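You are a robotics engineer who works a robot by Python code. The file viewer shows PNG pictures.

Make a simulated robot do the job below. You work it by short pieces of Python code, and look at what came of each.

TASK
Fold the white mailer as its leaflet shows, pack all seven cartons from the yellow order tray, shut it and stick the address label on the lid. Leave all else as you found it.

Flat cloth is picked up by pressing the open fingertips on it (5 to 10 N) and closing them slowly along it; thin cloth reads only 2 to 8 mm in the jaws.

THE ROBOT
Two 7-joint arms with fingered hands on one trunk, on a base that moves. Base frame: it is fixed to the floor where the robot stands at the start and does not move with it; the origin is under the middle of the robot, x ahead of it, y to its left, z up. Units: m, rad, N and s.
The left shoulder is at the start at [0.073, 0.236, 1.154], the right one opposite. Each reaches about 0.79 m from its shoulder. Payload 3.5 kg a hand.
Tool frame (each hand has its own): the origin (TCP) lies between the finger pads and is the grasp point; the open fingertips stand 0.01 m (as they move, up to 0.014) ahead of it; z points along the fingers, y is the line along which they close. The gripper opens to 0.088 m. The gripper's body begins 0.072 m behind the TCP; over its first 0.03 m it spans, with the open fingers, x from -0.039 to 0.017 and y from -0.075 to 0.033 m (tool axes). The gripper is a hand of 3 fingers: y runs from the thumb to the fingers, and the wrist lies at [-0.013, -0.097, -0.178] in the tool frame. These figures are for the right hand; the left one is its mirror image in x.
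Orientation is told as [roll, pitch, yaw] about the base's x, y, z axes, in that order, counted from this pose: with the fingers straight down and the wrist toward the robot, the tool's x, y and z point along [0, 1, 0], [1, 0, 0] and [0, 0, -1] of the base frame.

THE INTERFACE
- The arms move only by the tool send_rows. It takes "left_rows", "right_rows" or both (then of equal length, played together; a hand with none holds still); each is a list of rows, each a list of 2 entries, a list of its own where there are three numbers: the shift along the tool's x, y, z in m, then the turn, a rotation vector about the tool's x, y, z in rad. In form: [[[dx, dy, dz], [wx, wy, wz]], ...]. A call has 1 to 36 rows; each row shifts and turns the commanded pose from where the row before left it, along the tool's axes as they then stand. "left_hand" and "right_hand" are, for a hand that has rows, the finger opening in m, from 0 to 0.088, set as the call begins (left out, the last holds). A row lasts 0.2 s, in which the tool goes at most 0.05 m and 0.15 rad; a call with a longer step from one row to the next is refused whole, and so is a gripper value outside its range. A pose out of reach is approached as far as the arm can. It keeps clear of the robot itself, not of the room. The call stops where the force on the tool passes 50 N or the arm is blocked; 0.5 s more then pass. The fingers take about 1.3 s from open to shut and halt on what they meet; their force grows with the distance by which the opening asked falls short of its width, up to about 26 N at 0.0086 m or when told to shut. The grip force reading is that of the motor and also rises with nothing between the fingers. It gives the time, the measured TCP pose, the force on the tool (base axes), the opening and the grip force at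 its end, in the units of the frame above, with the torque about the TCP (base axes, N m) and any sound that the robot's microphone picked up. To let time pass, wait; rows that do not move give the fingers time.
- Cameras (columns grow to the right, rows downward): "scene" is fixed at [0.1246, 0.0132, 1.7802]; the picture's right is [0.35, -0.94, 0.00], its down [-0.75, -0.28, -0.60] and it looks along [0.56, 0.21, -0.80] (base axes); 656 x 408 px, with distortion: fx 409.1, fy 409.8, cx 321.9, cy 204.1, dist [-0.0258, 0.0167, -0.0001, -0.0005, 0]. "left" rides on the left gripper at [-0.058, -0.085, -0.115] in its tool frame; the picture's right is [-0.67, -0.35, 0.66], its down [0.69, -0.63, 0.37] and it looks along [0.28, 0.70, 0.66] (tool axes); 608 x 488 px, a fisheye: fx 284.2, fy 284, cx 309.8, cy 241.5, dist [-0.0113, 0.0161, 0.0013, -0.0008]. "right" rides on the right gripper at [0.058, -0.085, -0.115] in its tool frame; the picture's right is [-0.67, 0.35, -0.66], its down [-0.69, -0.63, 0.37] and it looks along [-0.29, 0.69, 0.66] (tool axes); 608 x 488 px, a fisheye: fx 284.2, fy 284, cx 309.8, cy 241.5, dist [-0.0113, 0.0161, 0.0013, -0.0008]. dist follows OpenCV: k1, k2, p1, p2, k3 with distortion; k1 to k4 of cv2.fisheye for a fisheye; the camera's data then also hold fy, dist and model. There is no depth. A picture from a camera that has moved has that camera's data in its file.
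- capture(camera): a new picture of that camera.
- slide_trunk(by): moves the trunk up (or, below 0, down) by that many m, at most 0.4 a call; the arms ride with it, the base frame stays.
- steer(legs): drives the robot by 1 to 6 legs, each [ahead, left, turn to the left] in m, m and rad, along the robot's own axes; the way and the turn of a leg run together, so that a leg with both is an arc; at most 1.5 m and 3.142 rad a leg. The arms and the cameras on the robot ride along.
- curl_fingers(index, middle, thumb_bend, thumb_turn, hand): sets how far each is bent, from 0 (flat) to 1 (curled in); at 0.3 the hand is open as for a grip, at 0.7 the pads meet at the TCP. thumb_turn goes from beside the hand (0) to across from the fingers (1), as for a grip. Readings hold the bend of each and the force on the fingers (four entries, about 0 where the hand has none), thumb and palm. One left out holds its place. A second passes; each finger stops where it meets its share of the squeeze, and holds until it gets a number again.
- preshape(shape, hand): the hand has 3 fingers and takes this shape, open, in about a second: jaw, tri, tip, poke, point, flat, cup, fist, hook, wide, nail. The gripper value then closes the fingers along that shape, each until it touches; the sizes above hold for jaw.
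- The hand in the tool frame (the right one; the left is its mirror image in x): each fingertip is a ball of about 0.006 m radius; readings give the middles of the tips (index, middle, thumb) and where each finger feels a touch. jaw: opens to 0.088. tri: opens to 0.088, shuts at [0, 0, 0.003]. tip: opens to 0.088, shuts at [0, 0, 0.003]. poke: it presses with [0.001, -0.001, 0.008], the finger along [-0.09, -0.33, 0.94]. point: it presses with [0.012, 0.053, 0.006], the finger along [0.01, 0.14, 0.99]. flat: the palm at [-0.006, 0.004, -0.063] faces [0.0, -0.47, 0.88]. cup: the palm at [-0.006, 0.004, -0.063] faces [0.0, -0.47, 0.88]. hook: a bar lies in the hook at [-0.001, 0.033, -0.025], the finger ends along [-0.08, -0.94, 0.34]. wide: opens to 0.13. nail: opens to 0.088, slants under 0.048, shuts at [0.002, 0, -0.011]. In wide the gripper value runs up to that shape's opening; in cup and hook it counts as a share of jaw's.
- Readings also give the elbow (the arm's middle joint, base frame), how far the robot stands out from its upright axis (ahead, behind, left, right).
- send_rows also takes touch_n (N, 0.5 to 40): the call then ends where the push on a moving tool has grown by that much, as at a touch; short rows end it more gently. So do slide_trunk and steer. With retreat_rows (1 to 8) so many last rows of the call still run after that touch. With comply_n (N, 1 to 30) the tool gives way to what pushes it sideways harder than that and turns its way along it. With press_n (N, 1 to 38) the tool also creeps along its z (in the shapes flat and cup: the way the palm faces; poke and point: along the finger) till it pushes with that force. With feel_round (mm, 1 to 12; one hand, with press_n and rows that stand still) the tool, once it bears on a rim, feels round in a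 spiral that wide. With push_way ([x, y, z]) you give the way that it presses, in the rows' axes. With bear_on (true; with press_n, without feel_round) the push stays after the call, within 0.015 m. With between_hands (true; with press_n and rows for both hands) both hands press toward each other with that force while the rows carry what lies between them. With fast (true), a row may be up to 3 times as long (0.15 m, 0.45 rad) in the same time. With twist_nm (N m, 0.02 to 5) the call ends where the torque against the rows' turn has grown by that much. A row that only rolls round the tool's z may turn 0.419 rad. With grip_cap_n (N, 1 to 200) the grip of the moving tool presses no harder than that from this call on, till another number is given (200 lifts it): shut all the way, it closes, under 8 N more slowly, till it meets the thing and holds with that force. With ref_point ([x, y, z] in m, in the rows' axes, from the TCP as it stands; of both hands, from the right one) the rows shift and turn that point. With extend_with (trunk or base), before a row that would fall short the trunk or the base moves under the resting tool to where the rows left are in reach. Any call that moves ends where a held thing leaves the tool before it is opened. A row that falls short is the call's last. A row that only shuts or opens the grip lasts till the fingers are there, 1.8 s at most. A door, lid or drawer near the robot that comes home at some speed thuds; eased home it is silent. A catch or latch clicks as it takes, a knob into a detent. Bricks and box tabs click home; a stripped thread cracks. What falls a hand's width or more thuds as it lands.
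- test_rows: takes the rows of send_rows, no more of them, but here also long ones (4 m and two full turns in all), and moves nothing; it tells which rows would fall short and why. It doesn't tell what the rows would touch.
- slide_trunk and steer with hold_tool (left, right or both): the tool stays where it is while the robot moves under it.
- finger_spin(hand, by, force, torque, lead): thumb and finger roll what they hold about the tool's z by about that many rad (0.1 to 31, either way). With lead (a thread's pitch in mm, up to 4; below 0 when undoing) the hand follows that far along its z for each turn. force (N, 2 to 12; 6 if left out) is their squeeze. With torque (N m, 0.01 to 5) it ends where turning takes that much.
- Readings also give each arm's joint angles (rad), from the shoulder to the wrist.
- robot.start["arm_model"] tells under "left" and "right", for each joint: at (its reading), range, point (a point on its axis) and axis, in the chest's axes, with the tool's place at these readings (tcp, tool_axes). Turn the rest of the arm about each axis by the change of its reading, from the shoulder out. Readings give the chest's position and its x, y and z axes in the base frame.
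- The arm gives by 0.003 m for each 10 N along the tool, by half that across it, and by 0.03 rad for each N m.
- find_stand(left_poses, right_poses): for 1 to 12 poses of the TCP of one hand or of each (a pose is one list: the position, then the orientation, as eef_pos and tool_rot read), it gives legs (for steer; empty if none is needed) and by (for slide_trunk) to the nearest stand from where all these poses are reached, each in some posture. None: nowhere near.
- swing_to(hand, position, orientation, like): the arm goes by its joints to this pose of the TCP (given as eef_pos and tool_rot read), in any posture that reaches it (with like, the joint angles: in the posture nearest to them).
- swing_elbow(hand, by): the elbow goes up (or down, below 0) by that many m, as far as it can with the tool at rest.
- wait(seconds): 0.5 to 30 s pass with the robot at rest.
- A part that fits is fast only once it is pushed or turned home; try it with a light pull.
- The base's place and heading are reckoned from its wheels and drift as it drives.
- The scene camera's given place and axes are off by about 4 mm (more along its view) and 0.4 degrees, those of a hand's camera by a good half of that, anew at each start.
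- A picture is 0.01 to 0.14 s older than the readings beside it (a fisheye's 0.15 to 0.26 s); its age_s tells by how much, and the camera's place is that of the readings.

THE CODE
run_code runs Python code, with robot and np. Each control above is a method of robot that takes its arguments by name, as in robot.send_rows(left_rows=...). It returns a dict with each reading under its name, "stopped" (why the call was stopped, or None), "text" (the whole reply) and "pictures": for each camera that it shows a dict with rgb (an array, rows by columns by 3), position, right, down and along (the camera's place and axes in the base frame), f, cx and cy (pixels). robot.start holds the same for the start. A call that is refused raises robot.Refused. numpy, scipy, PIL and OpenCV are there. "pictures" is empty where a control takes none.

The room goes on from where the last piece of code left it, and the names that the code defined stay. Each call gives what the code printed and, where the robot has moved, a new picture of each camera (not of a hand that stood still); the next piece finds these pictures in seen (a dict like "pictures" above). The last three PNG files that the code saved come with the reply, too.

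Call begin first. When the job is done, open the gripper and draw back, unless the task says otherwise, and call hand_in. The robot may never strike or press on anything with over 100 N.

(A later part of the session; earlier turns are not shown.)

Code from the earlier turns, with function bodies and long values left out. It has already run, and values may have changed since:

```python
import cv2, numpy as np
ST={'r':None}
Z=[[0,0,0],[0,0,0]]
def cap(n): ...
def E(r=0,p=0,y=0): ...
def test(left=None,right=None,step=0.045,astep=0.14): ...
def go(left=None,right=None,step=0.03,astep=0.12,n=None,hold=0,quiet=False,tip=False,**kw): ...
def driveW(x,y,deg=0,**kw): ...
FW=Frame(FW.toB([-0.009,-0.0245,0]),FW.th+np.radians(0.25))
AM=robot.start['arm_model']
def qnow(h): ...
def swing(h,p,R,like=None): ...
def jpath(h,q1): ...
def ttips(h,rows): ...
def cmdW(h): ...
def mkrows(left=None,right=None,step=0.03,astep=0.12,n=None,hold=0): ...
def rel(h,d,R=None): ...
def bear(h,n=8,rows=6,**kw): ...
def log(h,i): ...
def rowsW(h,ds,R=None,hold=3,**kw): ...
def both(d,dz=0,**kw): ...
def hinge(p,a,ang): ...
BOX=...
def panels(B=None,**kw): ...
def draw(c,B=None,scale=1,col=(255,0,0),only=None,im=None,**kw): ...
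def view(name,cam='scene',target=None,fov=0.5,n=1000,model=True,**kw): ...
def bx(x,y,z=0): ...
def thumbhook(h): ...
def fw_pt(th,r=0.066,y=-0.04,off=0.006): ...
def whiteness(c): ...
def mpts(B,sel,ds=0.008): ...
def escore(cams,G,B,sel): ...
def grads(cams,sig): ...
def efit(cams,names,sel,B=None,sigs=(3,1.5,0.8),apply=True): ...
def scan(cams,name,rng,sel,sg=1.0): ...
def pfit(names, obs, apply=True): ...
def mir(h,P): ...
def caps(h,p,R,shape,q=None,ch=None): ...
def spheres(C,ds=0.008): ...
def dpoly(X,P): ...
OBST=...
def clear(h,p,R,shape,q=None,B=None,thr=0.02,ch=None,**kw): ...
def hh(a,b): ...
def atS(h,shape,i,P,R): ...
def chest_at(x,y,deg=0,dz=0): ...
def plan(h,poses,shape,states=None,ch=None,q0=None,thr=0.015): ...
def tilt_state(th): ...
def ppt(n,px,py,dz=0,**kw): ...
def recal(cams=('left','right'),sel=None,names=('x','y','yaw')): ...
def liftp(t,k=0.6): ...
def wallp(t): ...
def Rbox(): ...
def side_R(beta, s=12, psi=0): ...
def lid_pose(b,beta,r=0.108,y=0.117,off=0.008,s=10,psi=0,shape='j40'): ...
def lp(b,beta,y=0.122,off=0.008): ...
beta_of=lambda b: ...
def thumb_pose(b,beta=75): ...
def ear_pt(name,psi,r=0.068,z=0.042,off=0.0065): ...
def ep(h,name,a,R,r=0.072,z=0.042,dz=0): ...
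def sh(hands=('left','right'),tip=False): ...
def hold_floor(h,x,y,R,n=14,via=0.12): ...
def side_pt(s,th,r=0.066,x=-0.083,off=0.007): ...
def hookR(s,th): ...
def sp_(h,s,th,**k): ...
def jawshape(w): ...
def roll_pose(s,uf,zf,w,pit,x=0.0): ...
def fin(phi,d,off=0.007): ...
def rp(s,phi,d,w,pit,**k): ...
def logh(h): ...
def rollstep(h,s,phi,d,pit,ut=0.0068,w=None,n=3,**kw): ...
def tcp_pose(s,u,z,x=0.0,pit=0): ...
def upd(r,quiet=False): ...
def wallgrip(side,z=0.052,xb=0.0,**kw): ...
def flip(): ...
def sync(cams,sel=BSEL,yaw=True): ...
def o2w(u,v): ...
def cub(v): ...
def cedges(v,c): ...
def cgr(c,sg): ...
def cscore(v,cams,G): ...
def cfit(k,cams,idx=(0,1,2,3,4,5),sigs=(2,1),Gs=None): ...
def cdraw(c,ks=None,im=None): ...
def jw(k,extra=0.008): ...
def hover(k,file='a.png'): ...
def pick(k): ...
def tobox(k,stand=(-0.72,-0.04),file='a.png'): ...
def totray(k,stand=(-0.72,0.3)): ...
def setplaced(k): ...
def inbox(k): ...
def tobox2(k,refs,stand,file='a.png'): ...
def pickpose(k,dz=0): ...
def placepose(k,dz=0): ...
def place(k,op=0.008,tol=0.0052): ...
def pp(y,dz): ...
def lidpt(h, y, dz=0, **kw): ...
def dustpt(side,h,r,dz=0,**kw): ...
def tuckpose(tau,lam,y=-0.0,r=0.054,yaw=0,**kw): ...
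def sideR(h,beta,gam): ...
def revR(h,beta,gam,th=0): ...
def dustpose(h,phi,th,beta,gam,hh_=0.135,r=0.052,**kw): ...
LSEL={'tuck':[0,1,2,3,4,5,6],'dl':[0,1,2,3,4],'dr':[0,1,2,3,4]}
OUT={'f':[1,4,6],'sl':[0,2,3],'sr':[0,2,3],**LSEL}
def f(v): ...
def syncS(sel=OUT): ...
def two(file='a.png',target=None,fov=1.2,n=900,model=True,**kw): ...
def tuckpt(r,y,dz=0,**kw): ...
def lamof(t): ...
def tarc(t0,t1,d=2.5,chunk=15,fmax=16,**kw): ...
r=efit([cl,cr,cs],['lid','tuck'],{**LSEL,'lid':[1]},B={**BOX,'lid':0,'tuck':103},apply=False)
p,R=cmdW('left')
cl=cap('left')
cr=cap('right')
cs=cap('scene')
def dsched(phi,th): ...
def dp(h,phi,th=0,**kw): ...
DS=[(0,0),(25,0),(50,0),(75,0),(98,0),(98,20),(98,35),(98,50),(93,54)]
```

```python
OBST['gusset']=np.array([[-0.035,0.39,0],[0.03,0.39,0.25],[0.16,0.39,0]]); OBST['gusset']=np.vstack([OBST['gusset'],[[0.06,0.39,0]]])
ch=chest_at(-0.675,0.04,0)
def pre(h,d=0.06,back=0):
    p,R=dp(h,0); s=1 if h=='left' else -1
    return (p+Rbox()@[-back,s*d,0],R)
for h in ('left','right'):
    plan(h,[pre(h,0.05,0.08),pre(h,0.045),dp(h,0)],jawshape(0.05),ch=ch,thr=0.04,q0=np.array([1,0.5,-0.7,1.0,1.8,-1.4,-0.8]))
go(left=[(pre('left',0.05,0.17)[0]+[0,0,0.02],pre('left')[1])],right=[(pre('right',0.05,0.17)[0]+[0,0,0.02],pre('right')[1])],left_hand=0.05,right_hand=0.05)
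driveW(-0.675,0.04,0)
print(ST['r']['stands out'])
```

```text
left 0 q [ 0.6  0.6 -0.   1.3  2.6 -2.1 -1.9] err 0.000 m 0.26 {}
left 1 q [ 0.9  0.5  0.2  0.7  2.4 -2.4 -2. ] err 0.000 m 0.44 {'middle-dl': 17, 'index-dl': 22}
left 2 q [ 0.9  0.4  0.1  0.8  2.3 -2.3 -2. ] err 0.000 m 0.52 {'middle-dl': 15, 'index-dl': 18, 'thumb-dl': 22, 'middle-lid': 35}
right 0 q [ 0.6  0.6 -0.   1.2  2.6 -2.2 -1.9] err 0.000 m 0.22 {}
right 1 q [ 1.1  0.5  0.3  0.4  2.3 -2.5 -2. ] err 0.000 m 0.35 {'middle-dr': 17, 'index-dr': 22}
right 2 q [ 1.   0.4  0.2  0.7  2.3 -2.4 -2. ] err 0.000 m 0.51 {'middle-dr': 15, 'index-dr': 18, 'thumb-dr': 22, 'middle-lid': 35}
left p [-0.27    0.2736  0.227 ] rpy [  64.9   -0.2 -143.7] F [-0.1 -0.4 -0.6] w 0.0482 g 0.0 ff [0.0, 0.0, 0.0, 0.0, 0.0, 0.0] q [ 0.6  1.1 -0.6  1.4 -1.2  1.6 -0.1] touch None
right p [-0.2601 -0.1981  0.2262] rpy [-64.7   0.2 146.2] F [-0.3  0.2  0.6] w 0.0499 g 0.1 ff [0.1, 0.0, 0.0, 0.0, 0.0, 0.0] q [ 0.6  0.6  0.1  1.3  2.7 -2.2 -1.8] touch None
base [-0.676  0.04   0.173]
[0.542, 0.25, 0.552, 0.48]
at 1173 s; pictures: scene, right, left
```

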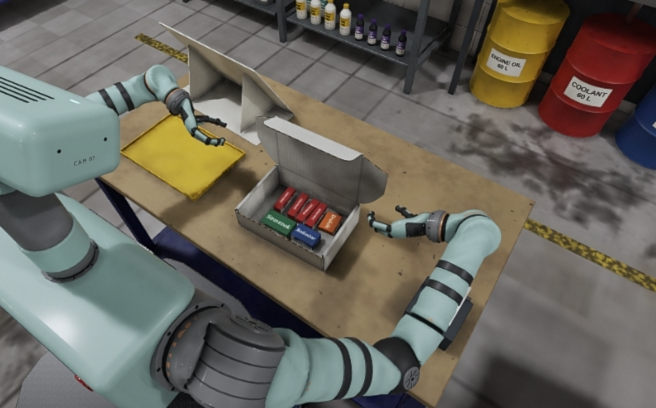

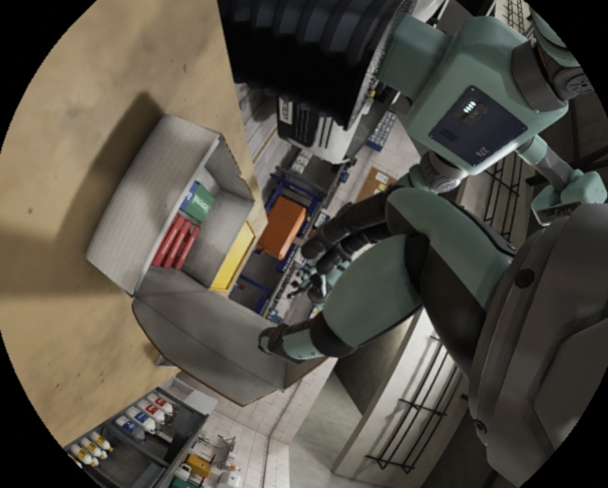

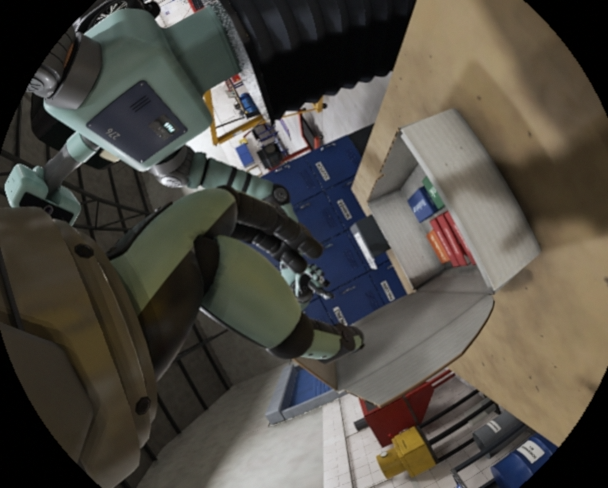

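```python
print(np.array(AM['left']['range']).T)
cl=cap('left'); cr=cap('right')
efit([cl,cr],['x','y','yaw','lid'],{**OUT,'lid':[1]},sigs=(2,1))
two('a.png',target=bx(0.04,0,0.12),fov=1.4)
BOX['lid0']=BOX['lid']
W_={h:[pre(h,0.045),dp(h,0,BOX['lid'])]+[dp(h,*d) for d in DS[1:]] for h in ('left','right')}
test(left=W_['left'],right=W_['right'])
for h in ('left','right'): plan(h,W_[h],'shut',thr=-1)
```

```text
[[-1.1519 -0.4014 -2.5656  0.0349 -2.8623 -2.8623 -3.002 ]
 [ 2.9671  2.5656  2.5656  2.5133  2.8623  2.8623  3.002 ]]
{'x': -0.1964, 'y': 0.0415, 'yaw': 1.5976, 'lid': -0.7277} score 5.61
every row is in reach
left 0 q [ 1.   0.9 -1.   0.8 -1.1  1.8 -0.4] err 0.000 m 0.79 {}
left 1 q [ 1.   0.9 -1.   0.9 -1.   1.6 -0.3] err 0.000 m 0.89 {}
left 2 q [ 0.8  1.  -0.9  1.4 -0.9  1.1  0. ] err 0.000 m 1.12 {}
left 3 q [ 0.8  1.1 -0.9  1.7 -0.9  0.6  0.4] err 0.000 m 0.82 {}
left 4 q [ 0.8  1.2 -1.1  1.9 -1.   0.3  0.8] err 0.000 m 0.64 {}
left 5 q [ 1.2  1.2 -1.5  2.  -0.7 -0.2  0.9] err 0.000 m 0.54 {}
left 6 q [ 0.7  1.2 -1.2  2.1 -0.9 -0.3  0.7] err 0.000 m 0.46 {}
left 7 q [ 0.4  1.  -1.   2.  -1.5 -0.2  0.9] err 0.000 m 0.50 {}
left 8 q [ 0.6  1.  -1.3  1.9 -1.7 -0.6  1.3] err 0.000 m 0.61 {}
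left 9 q [ 0.6  1.  -1.4  1.9 -1.7 -0.7  1.4] err 0.000 m 0.65 {}
right 0 q [ 1.   0.5  0.2  0.5  2.4 -2.5 -2. ] err 0.000 m 0.38 {}
right 1 q [ 1.   0.4  0.2  0.7  2.3 -2.3 -2. ] err 0.000 m 0.51 {}
right 2 q [ 0.7  0.4  0.1  1.3  2.2 -2.  -1.9] err 0.000 m 0.66 {}
right 3 q [ 0.5  0.4  0.1  1.6  2.  -1.6 -1.8] err 0.000 m 0.80 {}
right 4 q [ 0.4  0.4 -0.1  1.8  1.8 -1.4 -1.7] err 0.000 m 0.74 {}
right 5 q [ 0.4  0.5 -0.2  1.9  1.5 -1.1 -1.6] err 0.000 m 0.64 {}
right 6 q [ 0.2  0.5 -0.3  2.   1.5 -0.8 -1.9] err 0.000 m 0.54 {}
right 7 q [ 0.   0.3 -0.2  1.9  1.7 -0.9 -2.3] err 0.000 m 0.58 {}
right 8 q [-0.1  0.   0.1  1.8  1.8 -1.2 -2.7] err 0.000 m 0.34 {}
right 9 q [-0.1 -0.   0.1  1.8  1.9 -1.3 -2.7] err 0.000 m 0.33 {}
at 1173 s; pictures: scene, a.png
```

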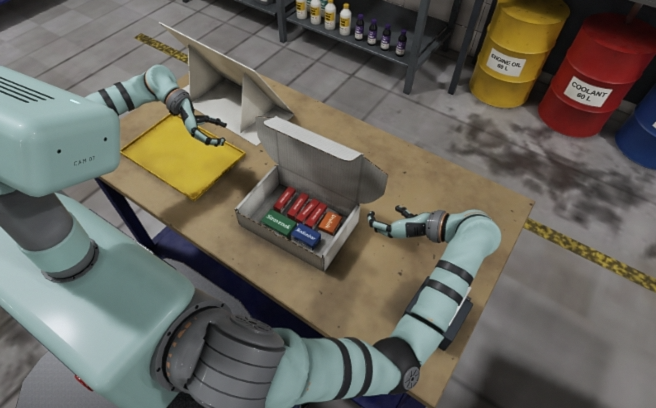

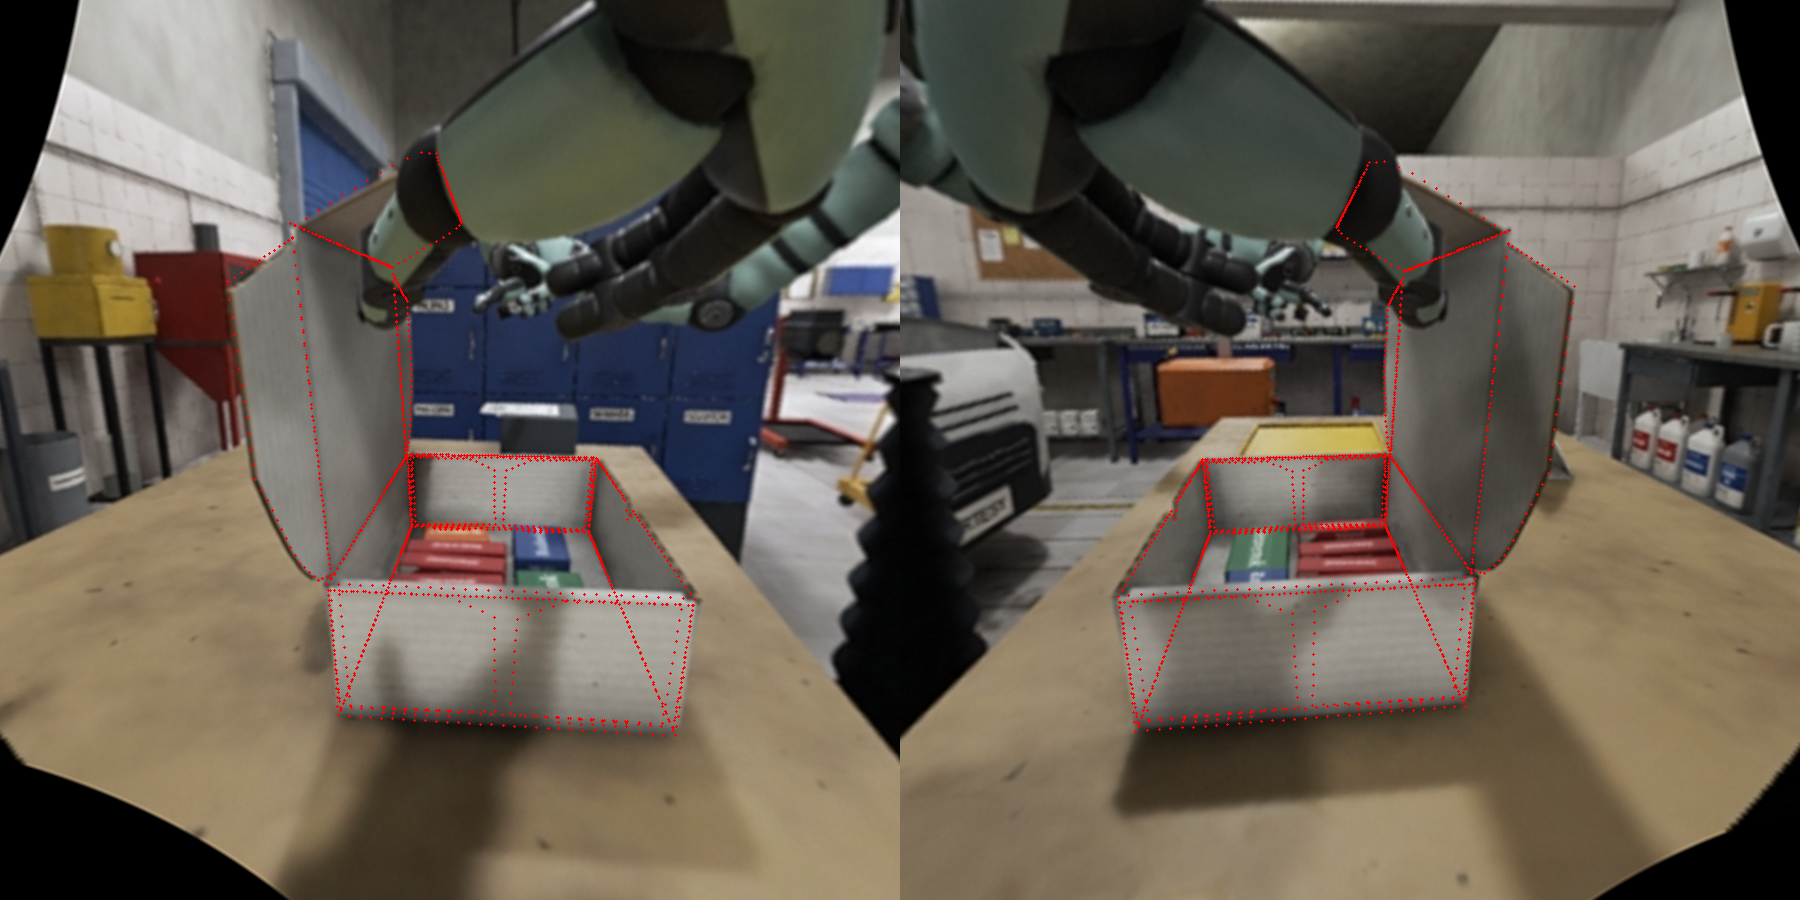

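```python
L0=BOX['lid']
go(left=[pre('left',0.045)],right=[pre('right',0.045)],step=0.015,hold=1,quiet=True)
go(left=[dp('left',0,L0)],right=[dp('right',0,L0)],step=0.008,hold=2)
two('a.png',target=bx(0.07,0,0.15),fov=1.6)
upd(robot.send_rows(left_rows=[Z]*9,right_rows=[Z]*9,left_hand=0.0,right_hand=0.0,grip_cap_n=200)); logh('left'); logh('right')
two('b.png',target=bx(0.07,0,0.15),fov=1.6)
```

```text
left p [-0.1029  0.2309  0.2051] rpy [  65.     0.1 -143.4] F [-0.   0.4  0.3] w 0.0482 g 0.1 ff [0.0, 0.0, 0.0, 0.0, 0.0, 0.0] q [ 0.9  0.8 -0.7  0.9 -1.3  1.7 -0.3] touch None
right p [-0.0917 -0.1408  0.2048] rpy [-64.9  -0.1 146.5] F [-0.4 -0.7 -1.3] w 0.0498 g 0.1 ff [0.0, 0.0, 0.0, 0.0, 0.0, 0.0] q [ 0.9  0.5  0.   0.7  2.4 -2.2 -2. ] touch None
   tips(box) [[0.0971, 0.1842, 0.1997], [0.098, 0.1781, 0.2139], [0.1056, 0.1906, 0.2048]] F [-0.1 -0.8 -0.1] ff [15.9, 7.1, 0.0, 0.1, 22.4, 0.0] w 0.0014 g 25.9
   tips(box) [[0.0973, -0.1814, 0.2002], [0.0982, -0.1748, 0.2129], [0.1057, -0.1872, 0.2039]] F [-0.2  1.   0. ] ff [14.5, 8.2, 0.0, 0.1, 21.7, 0.0] w 0.0038 g 26.0
at 1181 s; pictures: scene, right, left, a.png, b.png
```

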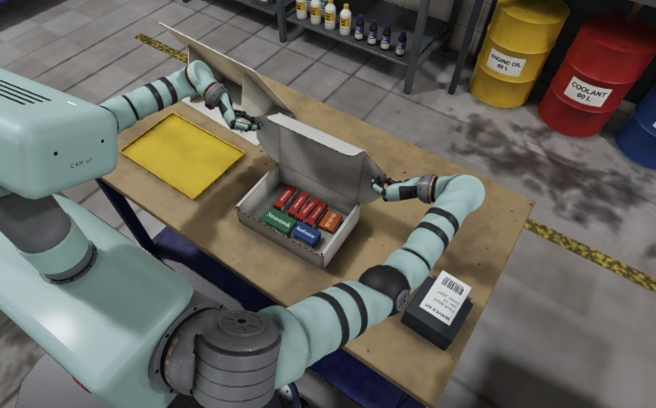

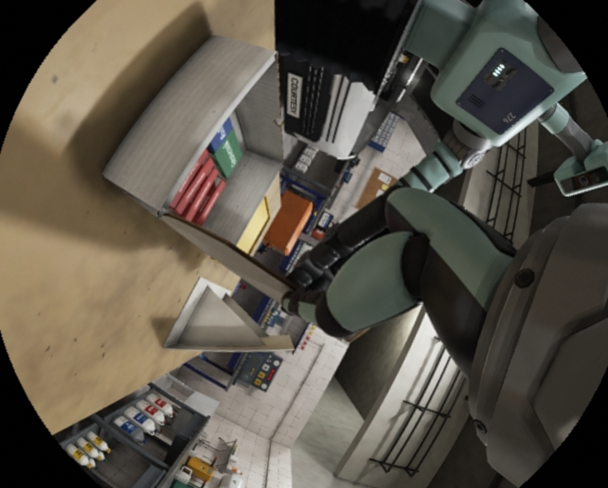

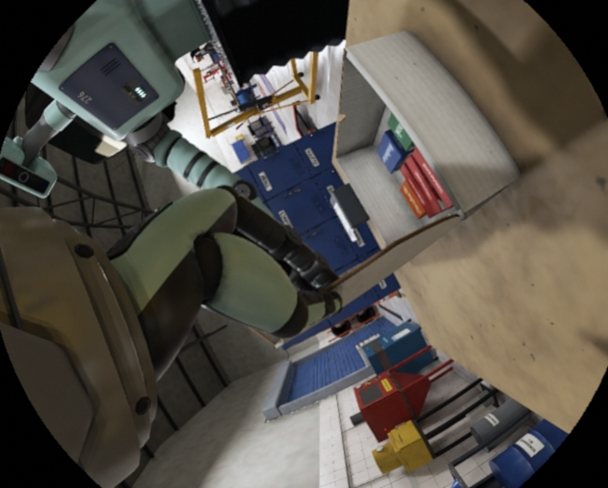

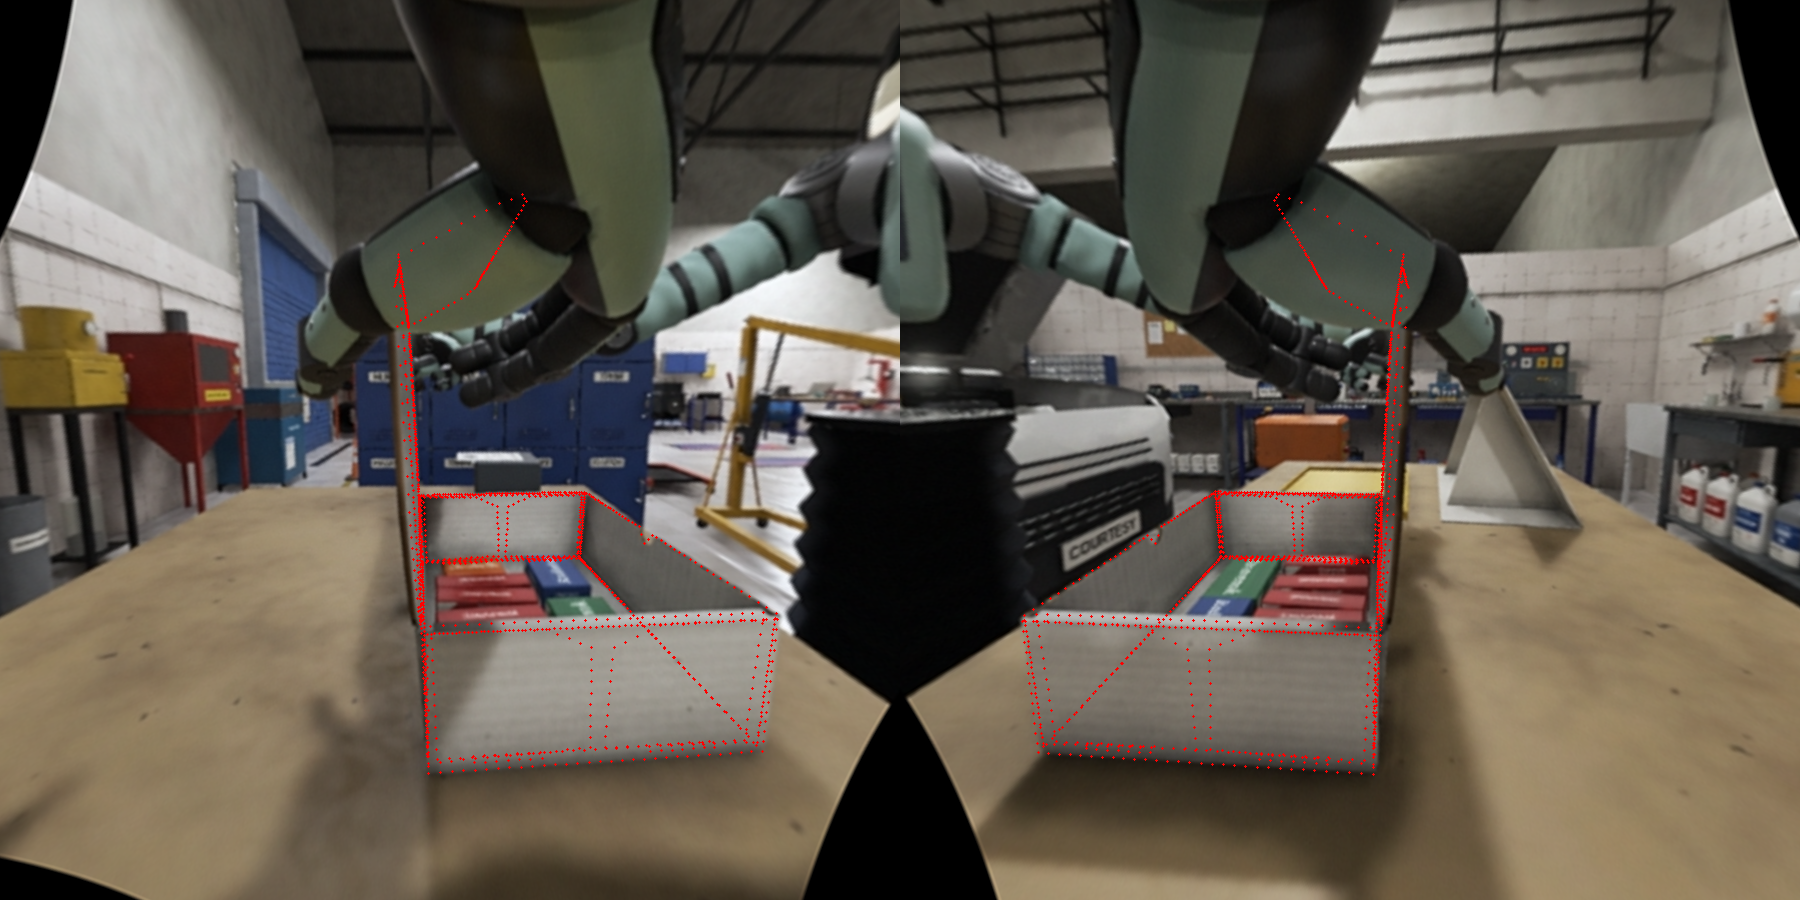

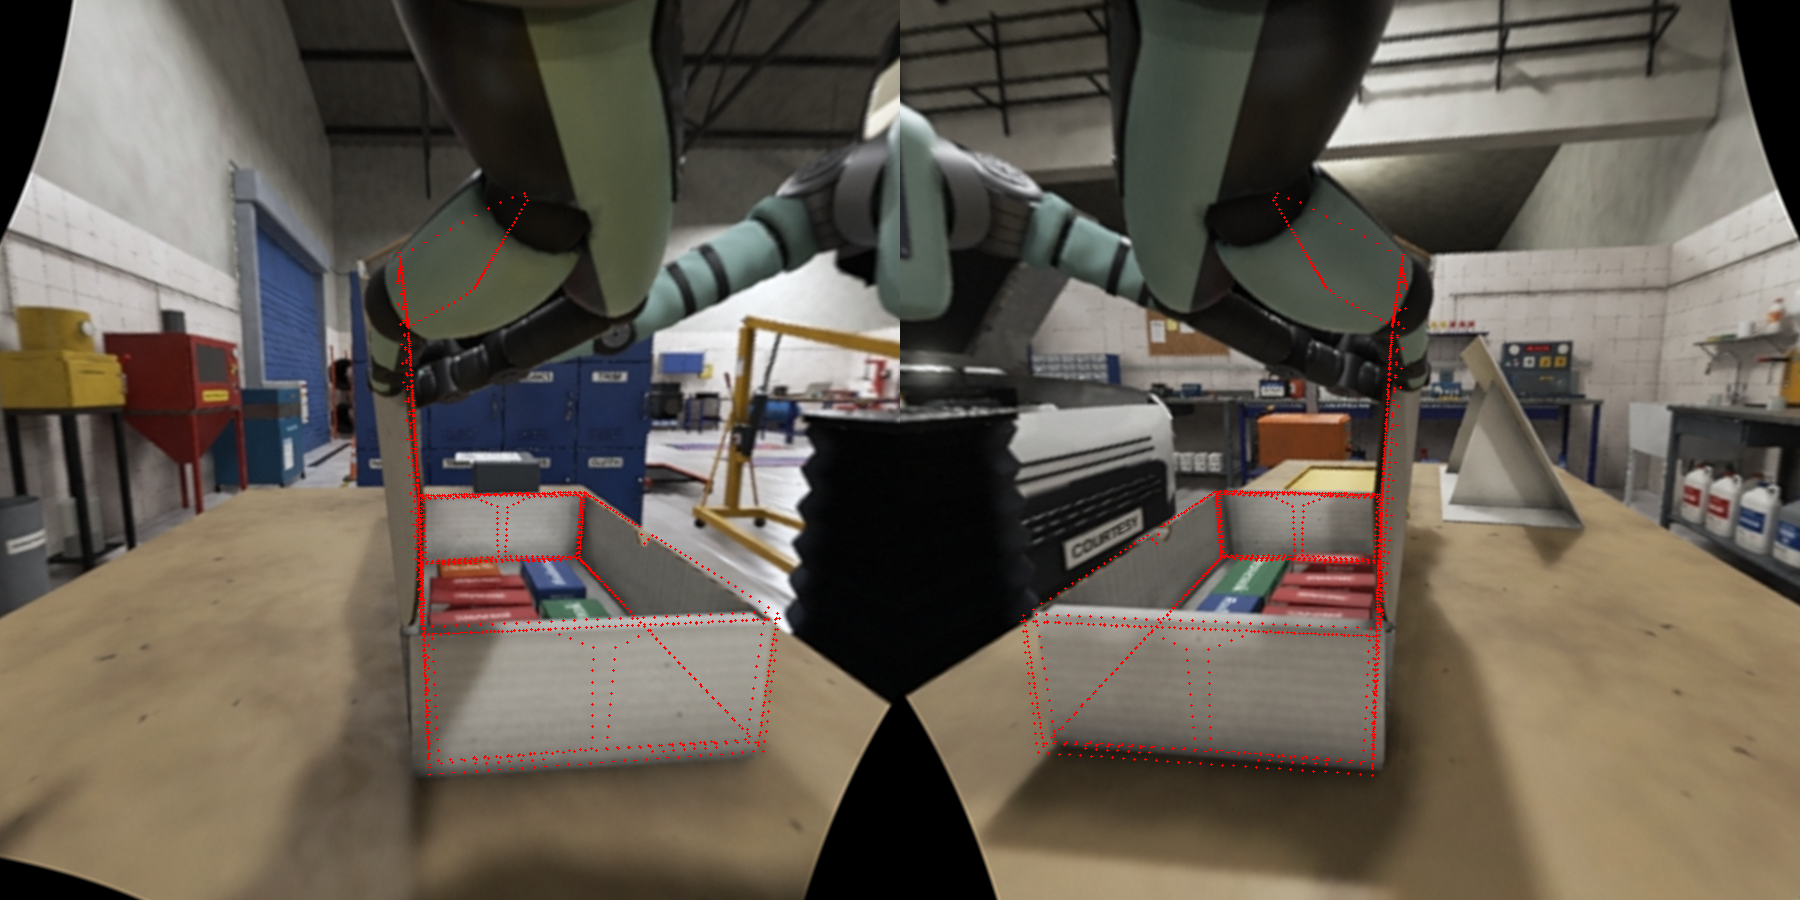

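```python
def mF(h): return np.array(ST['r'][h+'_mean force'])@FW.R@Rbox()
def darc(seq,fmax=18,n=4):
    for phi,th in seq:
        a=DST[:]; wl=[];wr=[]
        for t in np.linspace(0,1,n+1)[1:]:
            ph=a[0]+(phi-a[0])*t; tt=a[1]+(th-a[1])*t
            wl.append(dp('left',ph,tt)); wr.append(dp('right',ph,tt))
        go(left=wl,right=wr,n=1,hold=3,quiet=True); DST[:]=[phi,th]
        print(phi,th,'L',mF('left').round(1),'R',mF('right').round(1),'w',ST['r']['left_gripper_width'],ST['r']['right_gripper_width'],'qL',qnow('left').round(1))
        if max(np.linalg.norm(mF(h)) for h in ('left','right'))>fmax or ST['r'].get('stopped'): break
DST=[0,L0]
darc([(12,0),(24,0),(36,0),(48,0)])
two('a.png',target=bx(0.05,0,0.13),fov=1.6,dl=48,dr=48,lid=0)
_=view('b.png',fov=0.55,target=bx(0.03,0,0.14),dl=48,dr=48,lid=0)
```

```text
12 0 L [-0.1 -4.5 -0.7] R [ 0.1  5.  -0. ] w 0.0014 0.0027 qL [ 0.8  0.9 -0.7  1.2 -1.3  1.5 -0.1]
24 0 L [-0.4 -3.7 -0.9] R [ 0.3  3.5 -0.6] w 0.0011 0.0022 qL [ 0.7  0.9 -0.6  1.4 -1.3  1.3  0.2]
36 0 L [-0.2 -0.  -2.1] R [ 0.6 -0.6 -0.4] w 0.0012 0.003 qL [ 0.6  0.9 -0.6  1.5 -1.3  1.1  0.3]
48 0 L [-0.2  2.1 -2.2] R [ 0.5 -2.2  0.8] w 0.0005 0.0026 qL [ 0.6  1.  -0.5  1.7 -1.3  0.9  0.6]
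at 1188 s; pictures: scene, right, left, a.png, b.png
```

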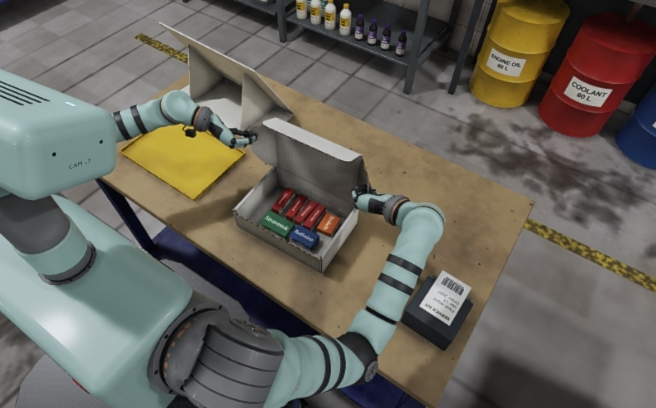

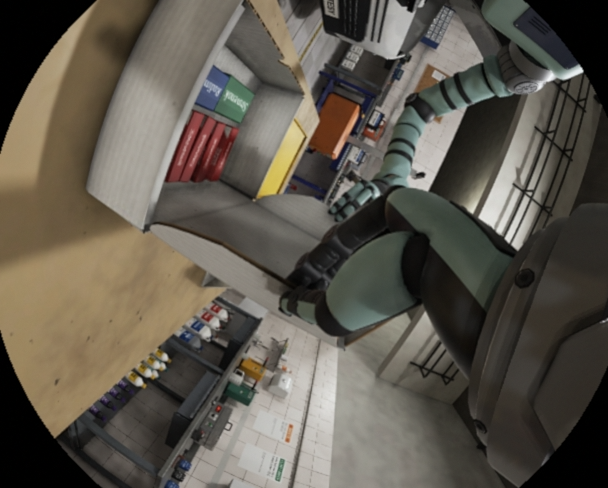

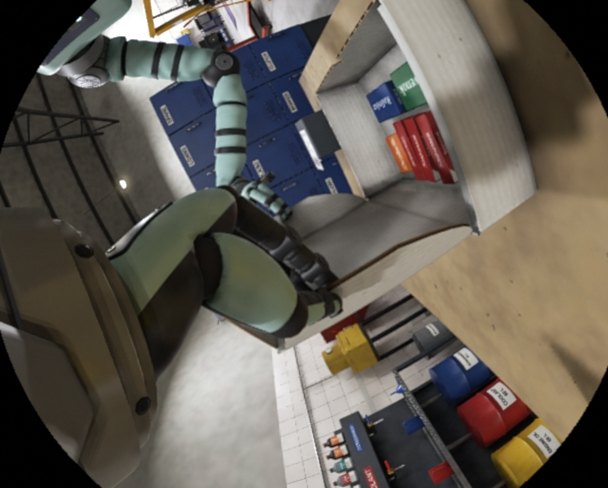

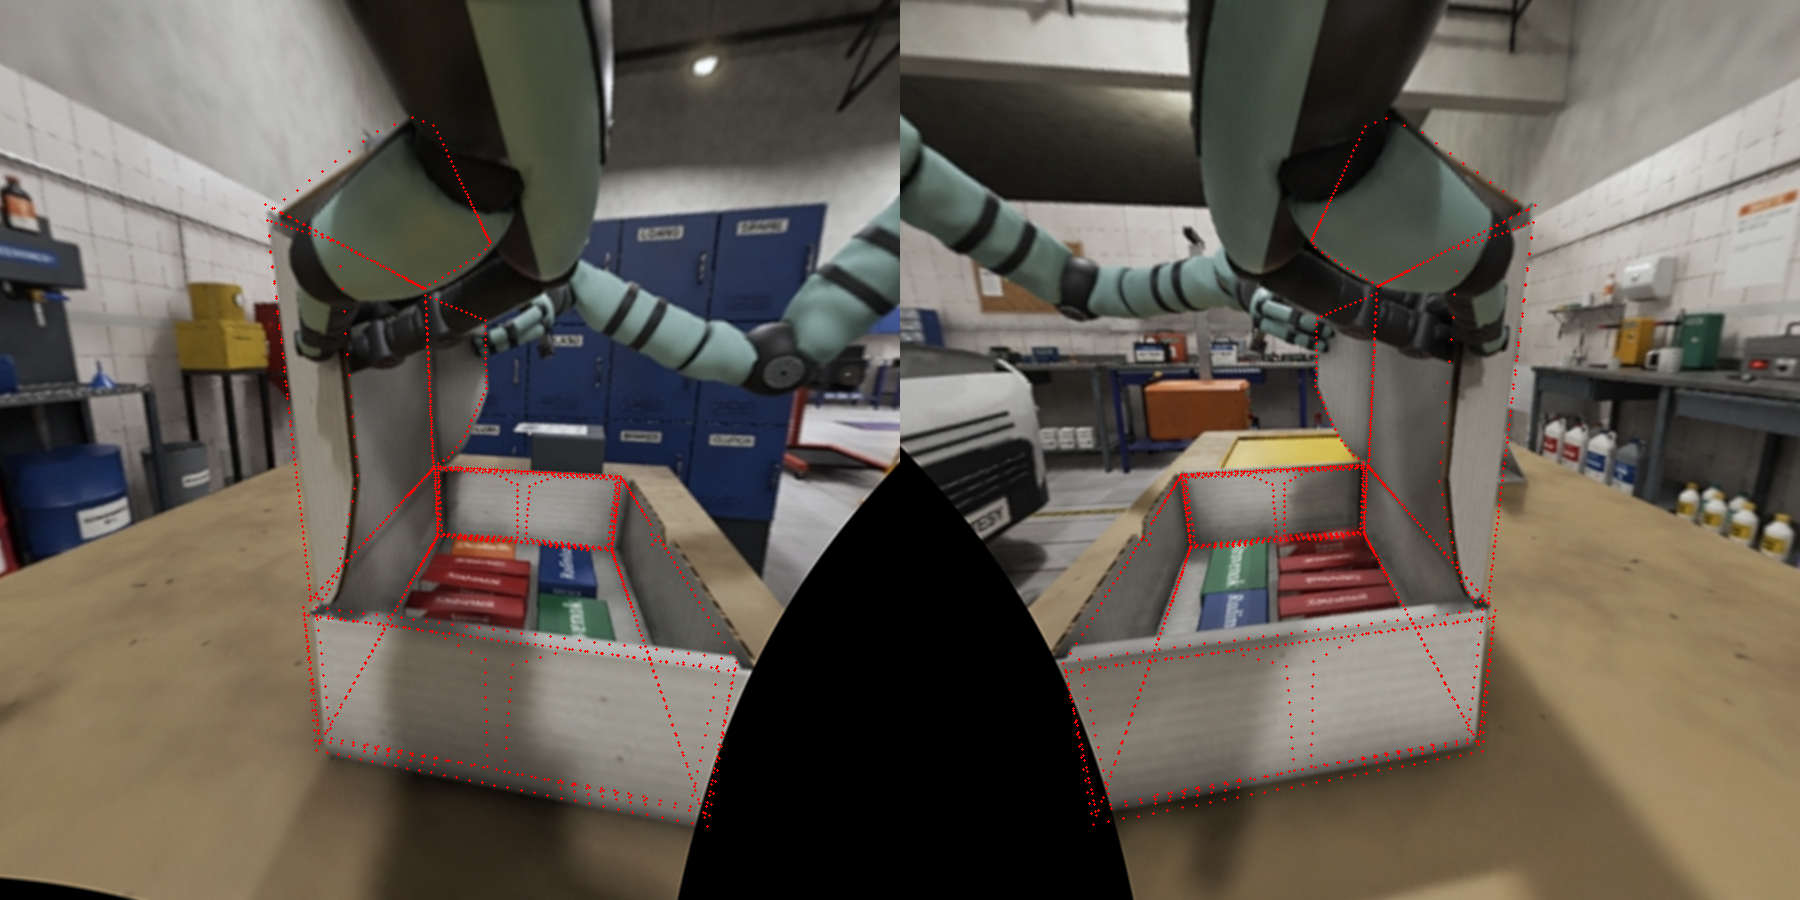

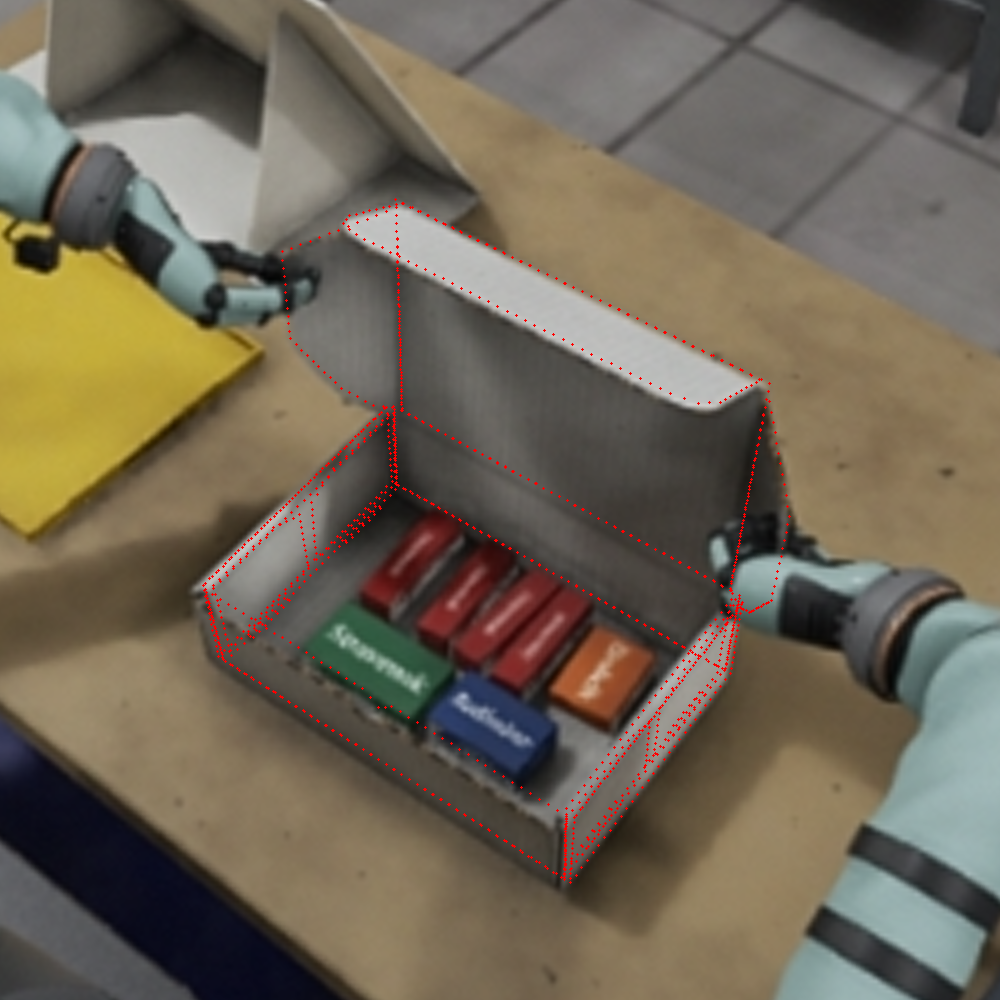

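```python
BOX['z']=-0.001
darc([(60,0),(72,0),(85,0),(97,0)])
cl=cap('left'); cr=cap('right'); cs=cap('scene')
BSEL2={'f':[1,4,6],'sl':[0,1,2,3],'sr':[0,1,2,3],'dl':[0,1,2,3,4],'dr':[0,1,2,3,4],'tuck':[3,7],'lid':[1]}
B1=efit([cl,cr,cs],['x','y','yaw','lid','dl','dr'],BSEL2,B={**BOX,'z':0,'dl':94,'dr':94,'lid':0,'x':BOX['x']-0.003},apply=False)
two('a.png',target=bx(0.03,0,0.13),fov=1.6,z=0,**B1)
_=view('b.png',cs,fov=0.55,target=bx(0.03,0,0.14),z=0,**B1)
```

```text
60 0 L [ 0.2  2.3 -1.5] R [-1.  -3.5  1.7] w 0.0004 0.0031 qL [ 0.5  1.  -0.6  1.8 -1.4  0.8  0.7]
72 0 L [ 0.2  2.6 -1.4] R [-0.6 -2.5  2. ] w 0.0006 0.0031 qL [ 0.5  1.  -0.6  1.8 -1.6  0.6  1. ]
85 0 L [ 0.3  2.4 -1.1] R [-0.5 -3.   3.1] w 0.0007 0.0031 qL [ 0.6  1.  -0.6  1.9 -1.8  0.5  1.3]
97 0 L [-0.   3.  -0.8] R [-0.8 -2.   2.7] w 0.0008 0.0026 qL [ 0.5  0.9 -0.6  2.  -2.1  0.5  1.5]
{'x': -0.196, 'y': 0.0461, 'yaw': 0.3427, 'lid': 0.878, 'dl': 98.0995, 'dr': 91.6582} score 7.21
at 1194 s; pictures: scene, right, left, a.png, b.png
```

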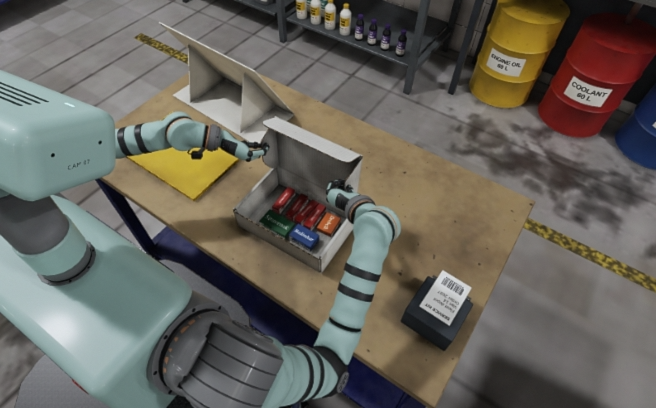

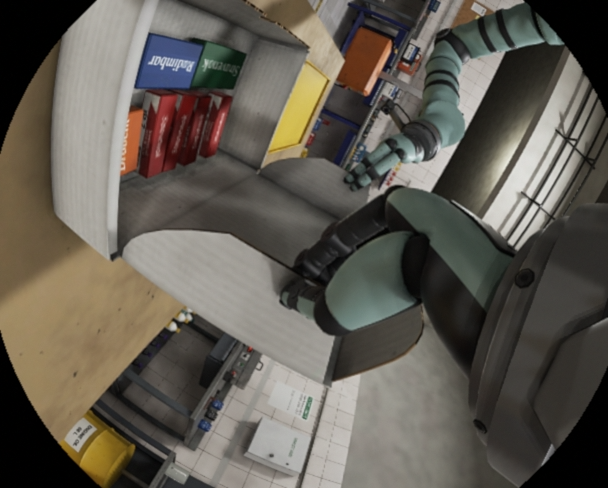

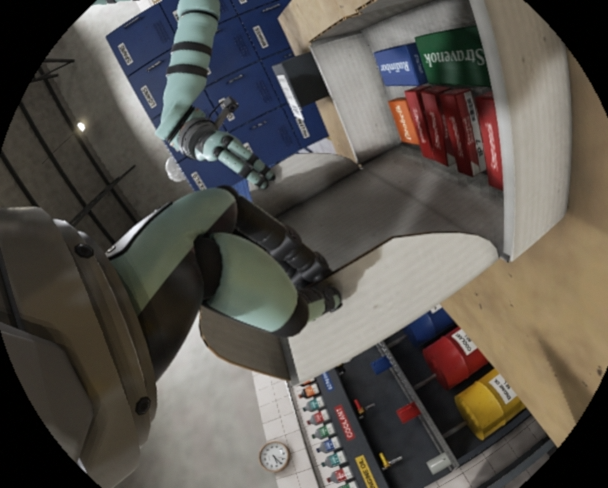

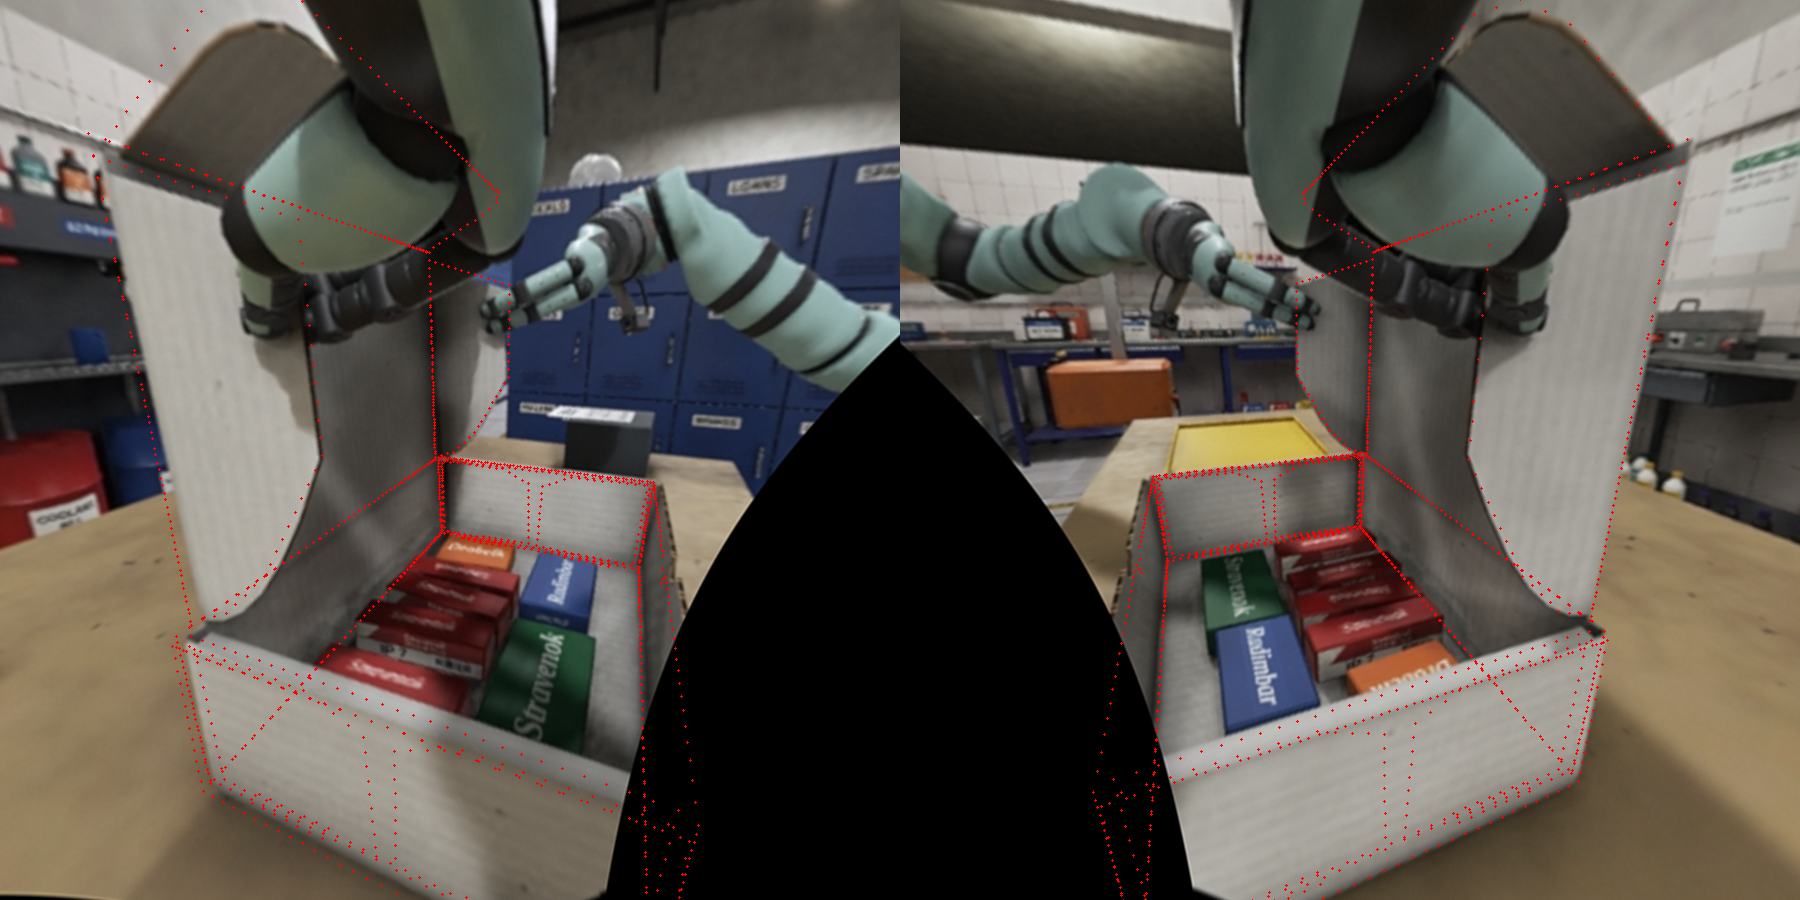

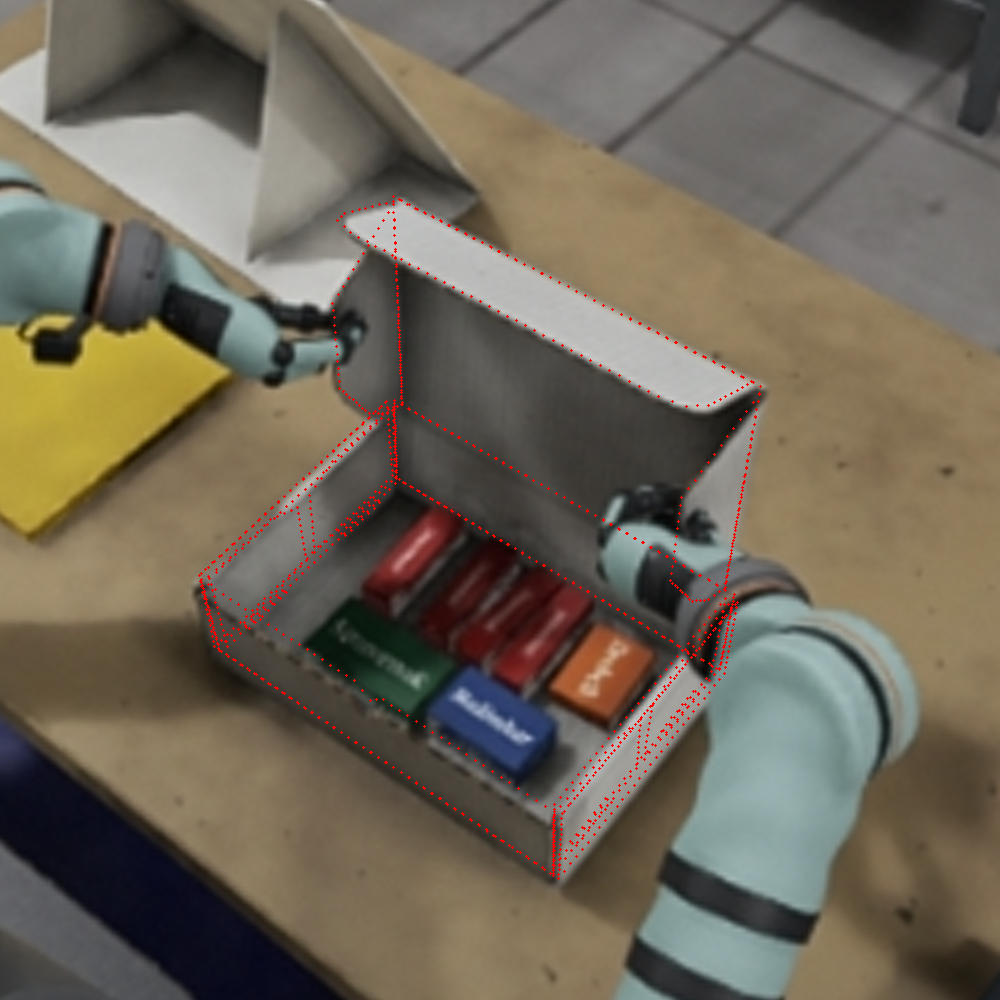

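```python
BOX['roll']=-0.3
darc([(99,0),(99,8),(99,16),(99,24),(99,31)],fmax=12)
cl=cap('left'); cr=cap('right'); cs=cap('scene')
kw=dict(z=0,roll=0,dl=96,dr=96,lid=31)
two('a.png',target=bx(0.03,0,0.11),fov=1.7,model=False)
_=view('b.png',cs,fov=0.55,target=bx(0.0,0,0.1),**kw)
```

```text
99 0 L [1.1 2.3 0.9] R [-1.6 -2.3  1.4] w 0.0008 0.0028 qL [ 0.5  0.9 -0.6  2.  -2.1  0.6  1.5]
99 8 L [1.9 2.5 1.7] R [-1.8 -1.8  1.3] w 0.0009 0.0029 qL [ 0.4  0.9 -0.6  2.  -2.2  0.5  1.6]
99 16 L [1.3 2.4 2.6] R [-1.5 -1.8  2.4] w 0.0011 0.0029 qL [ 0.4  0.9 -0.6  2.  -2.2  0.4  1.5]
99 24 L [0.5 2.5 3. ] R [-2.1 -2.1  3.6] w 0.0012 0.0025 qL [ 0.3  0.9 -0.7  2.  -2.2  0.2  1.5]
99 31 L [-0.4  2.4  3.8] R [-2.2 -2.4  3.2] w 0.0011 0.0027 qL [ 0.3  0.9 -0.7  2.  -2.2  0.1  1.4]
at 1202 s; pictures: scene, right, left, a.png, b.png
```

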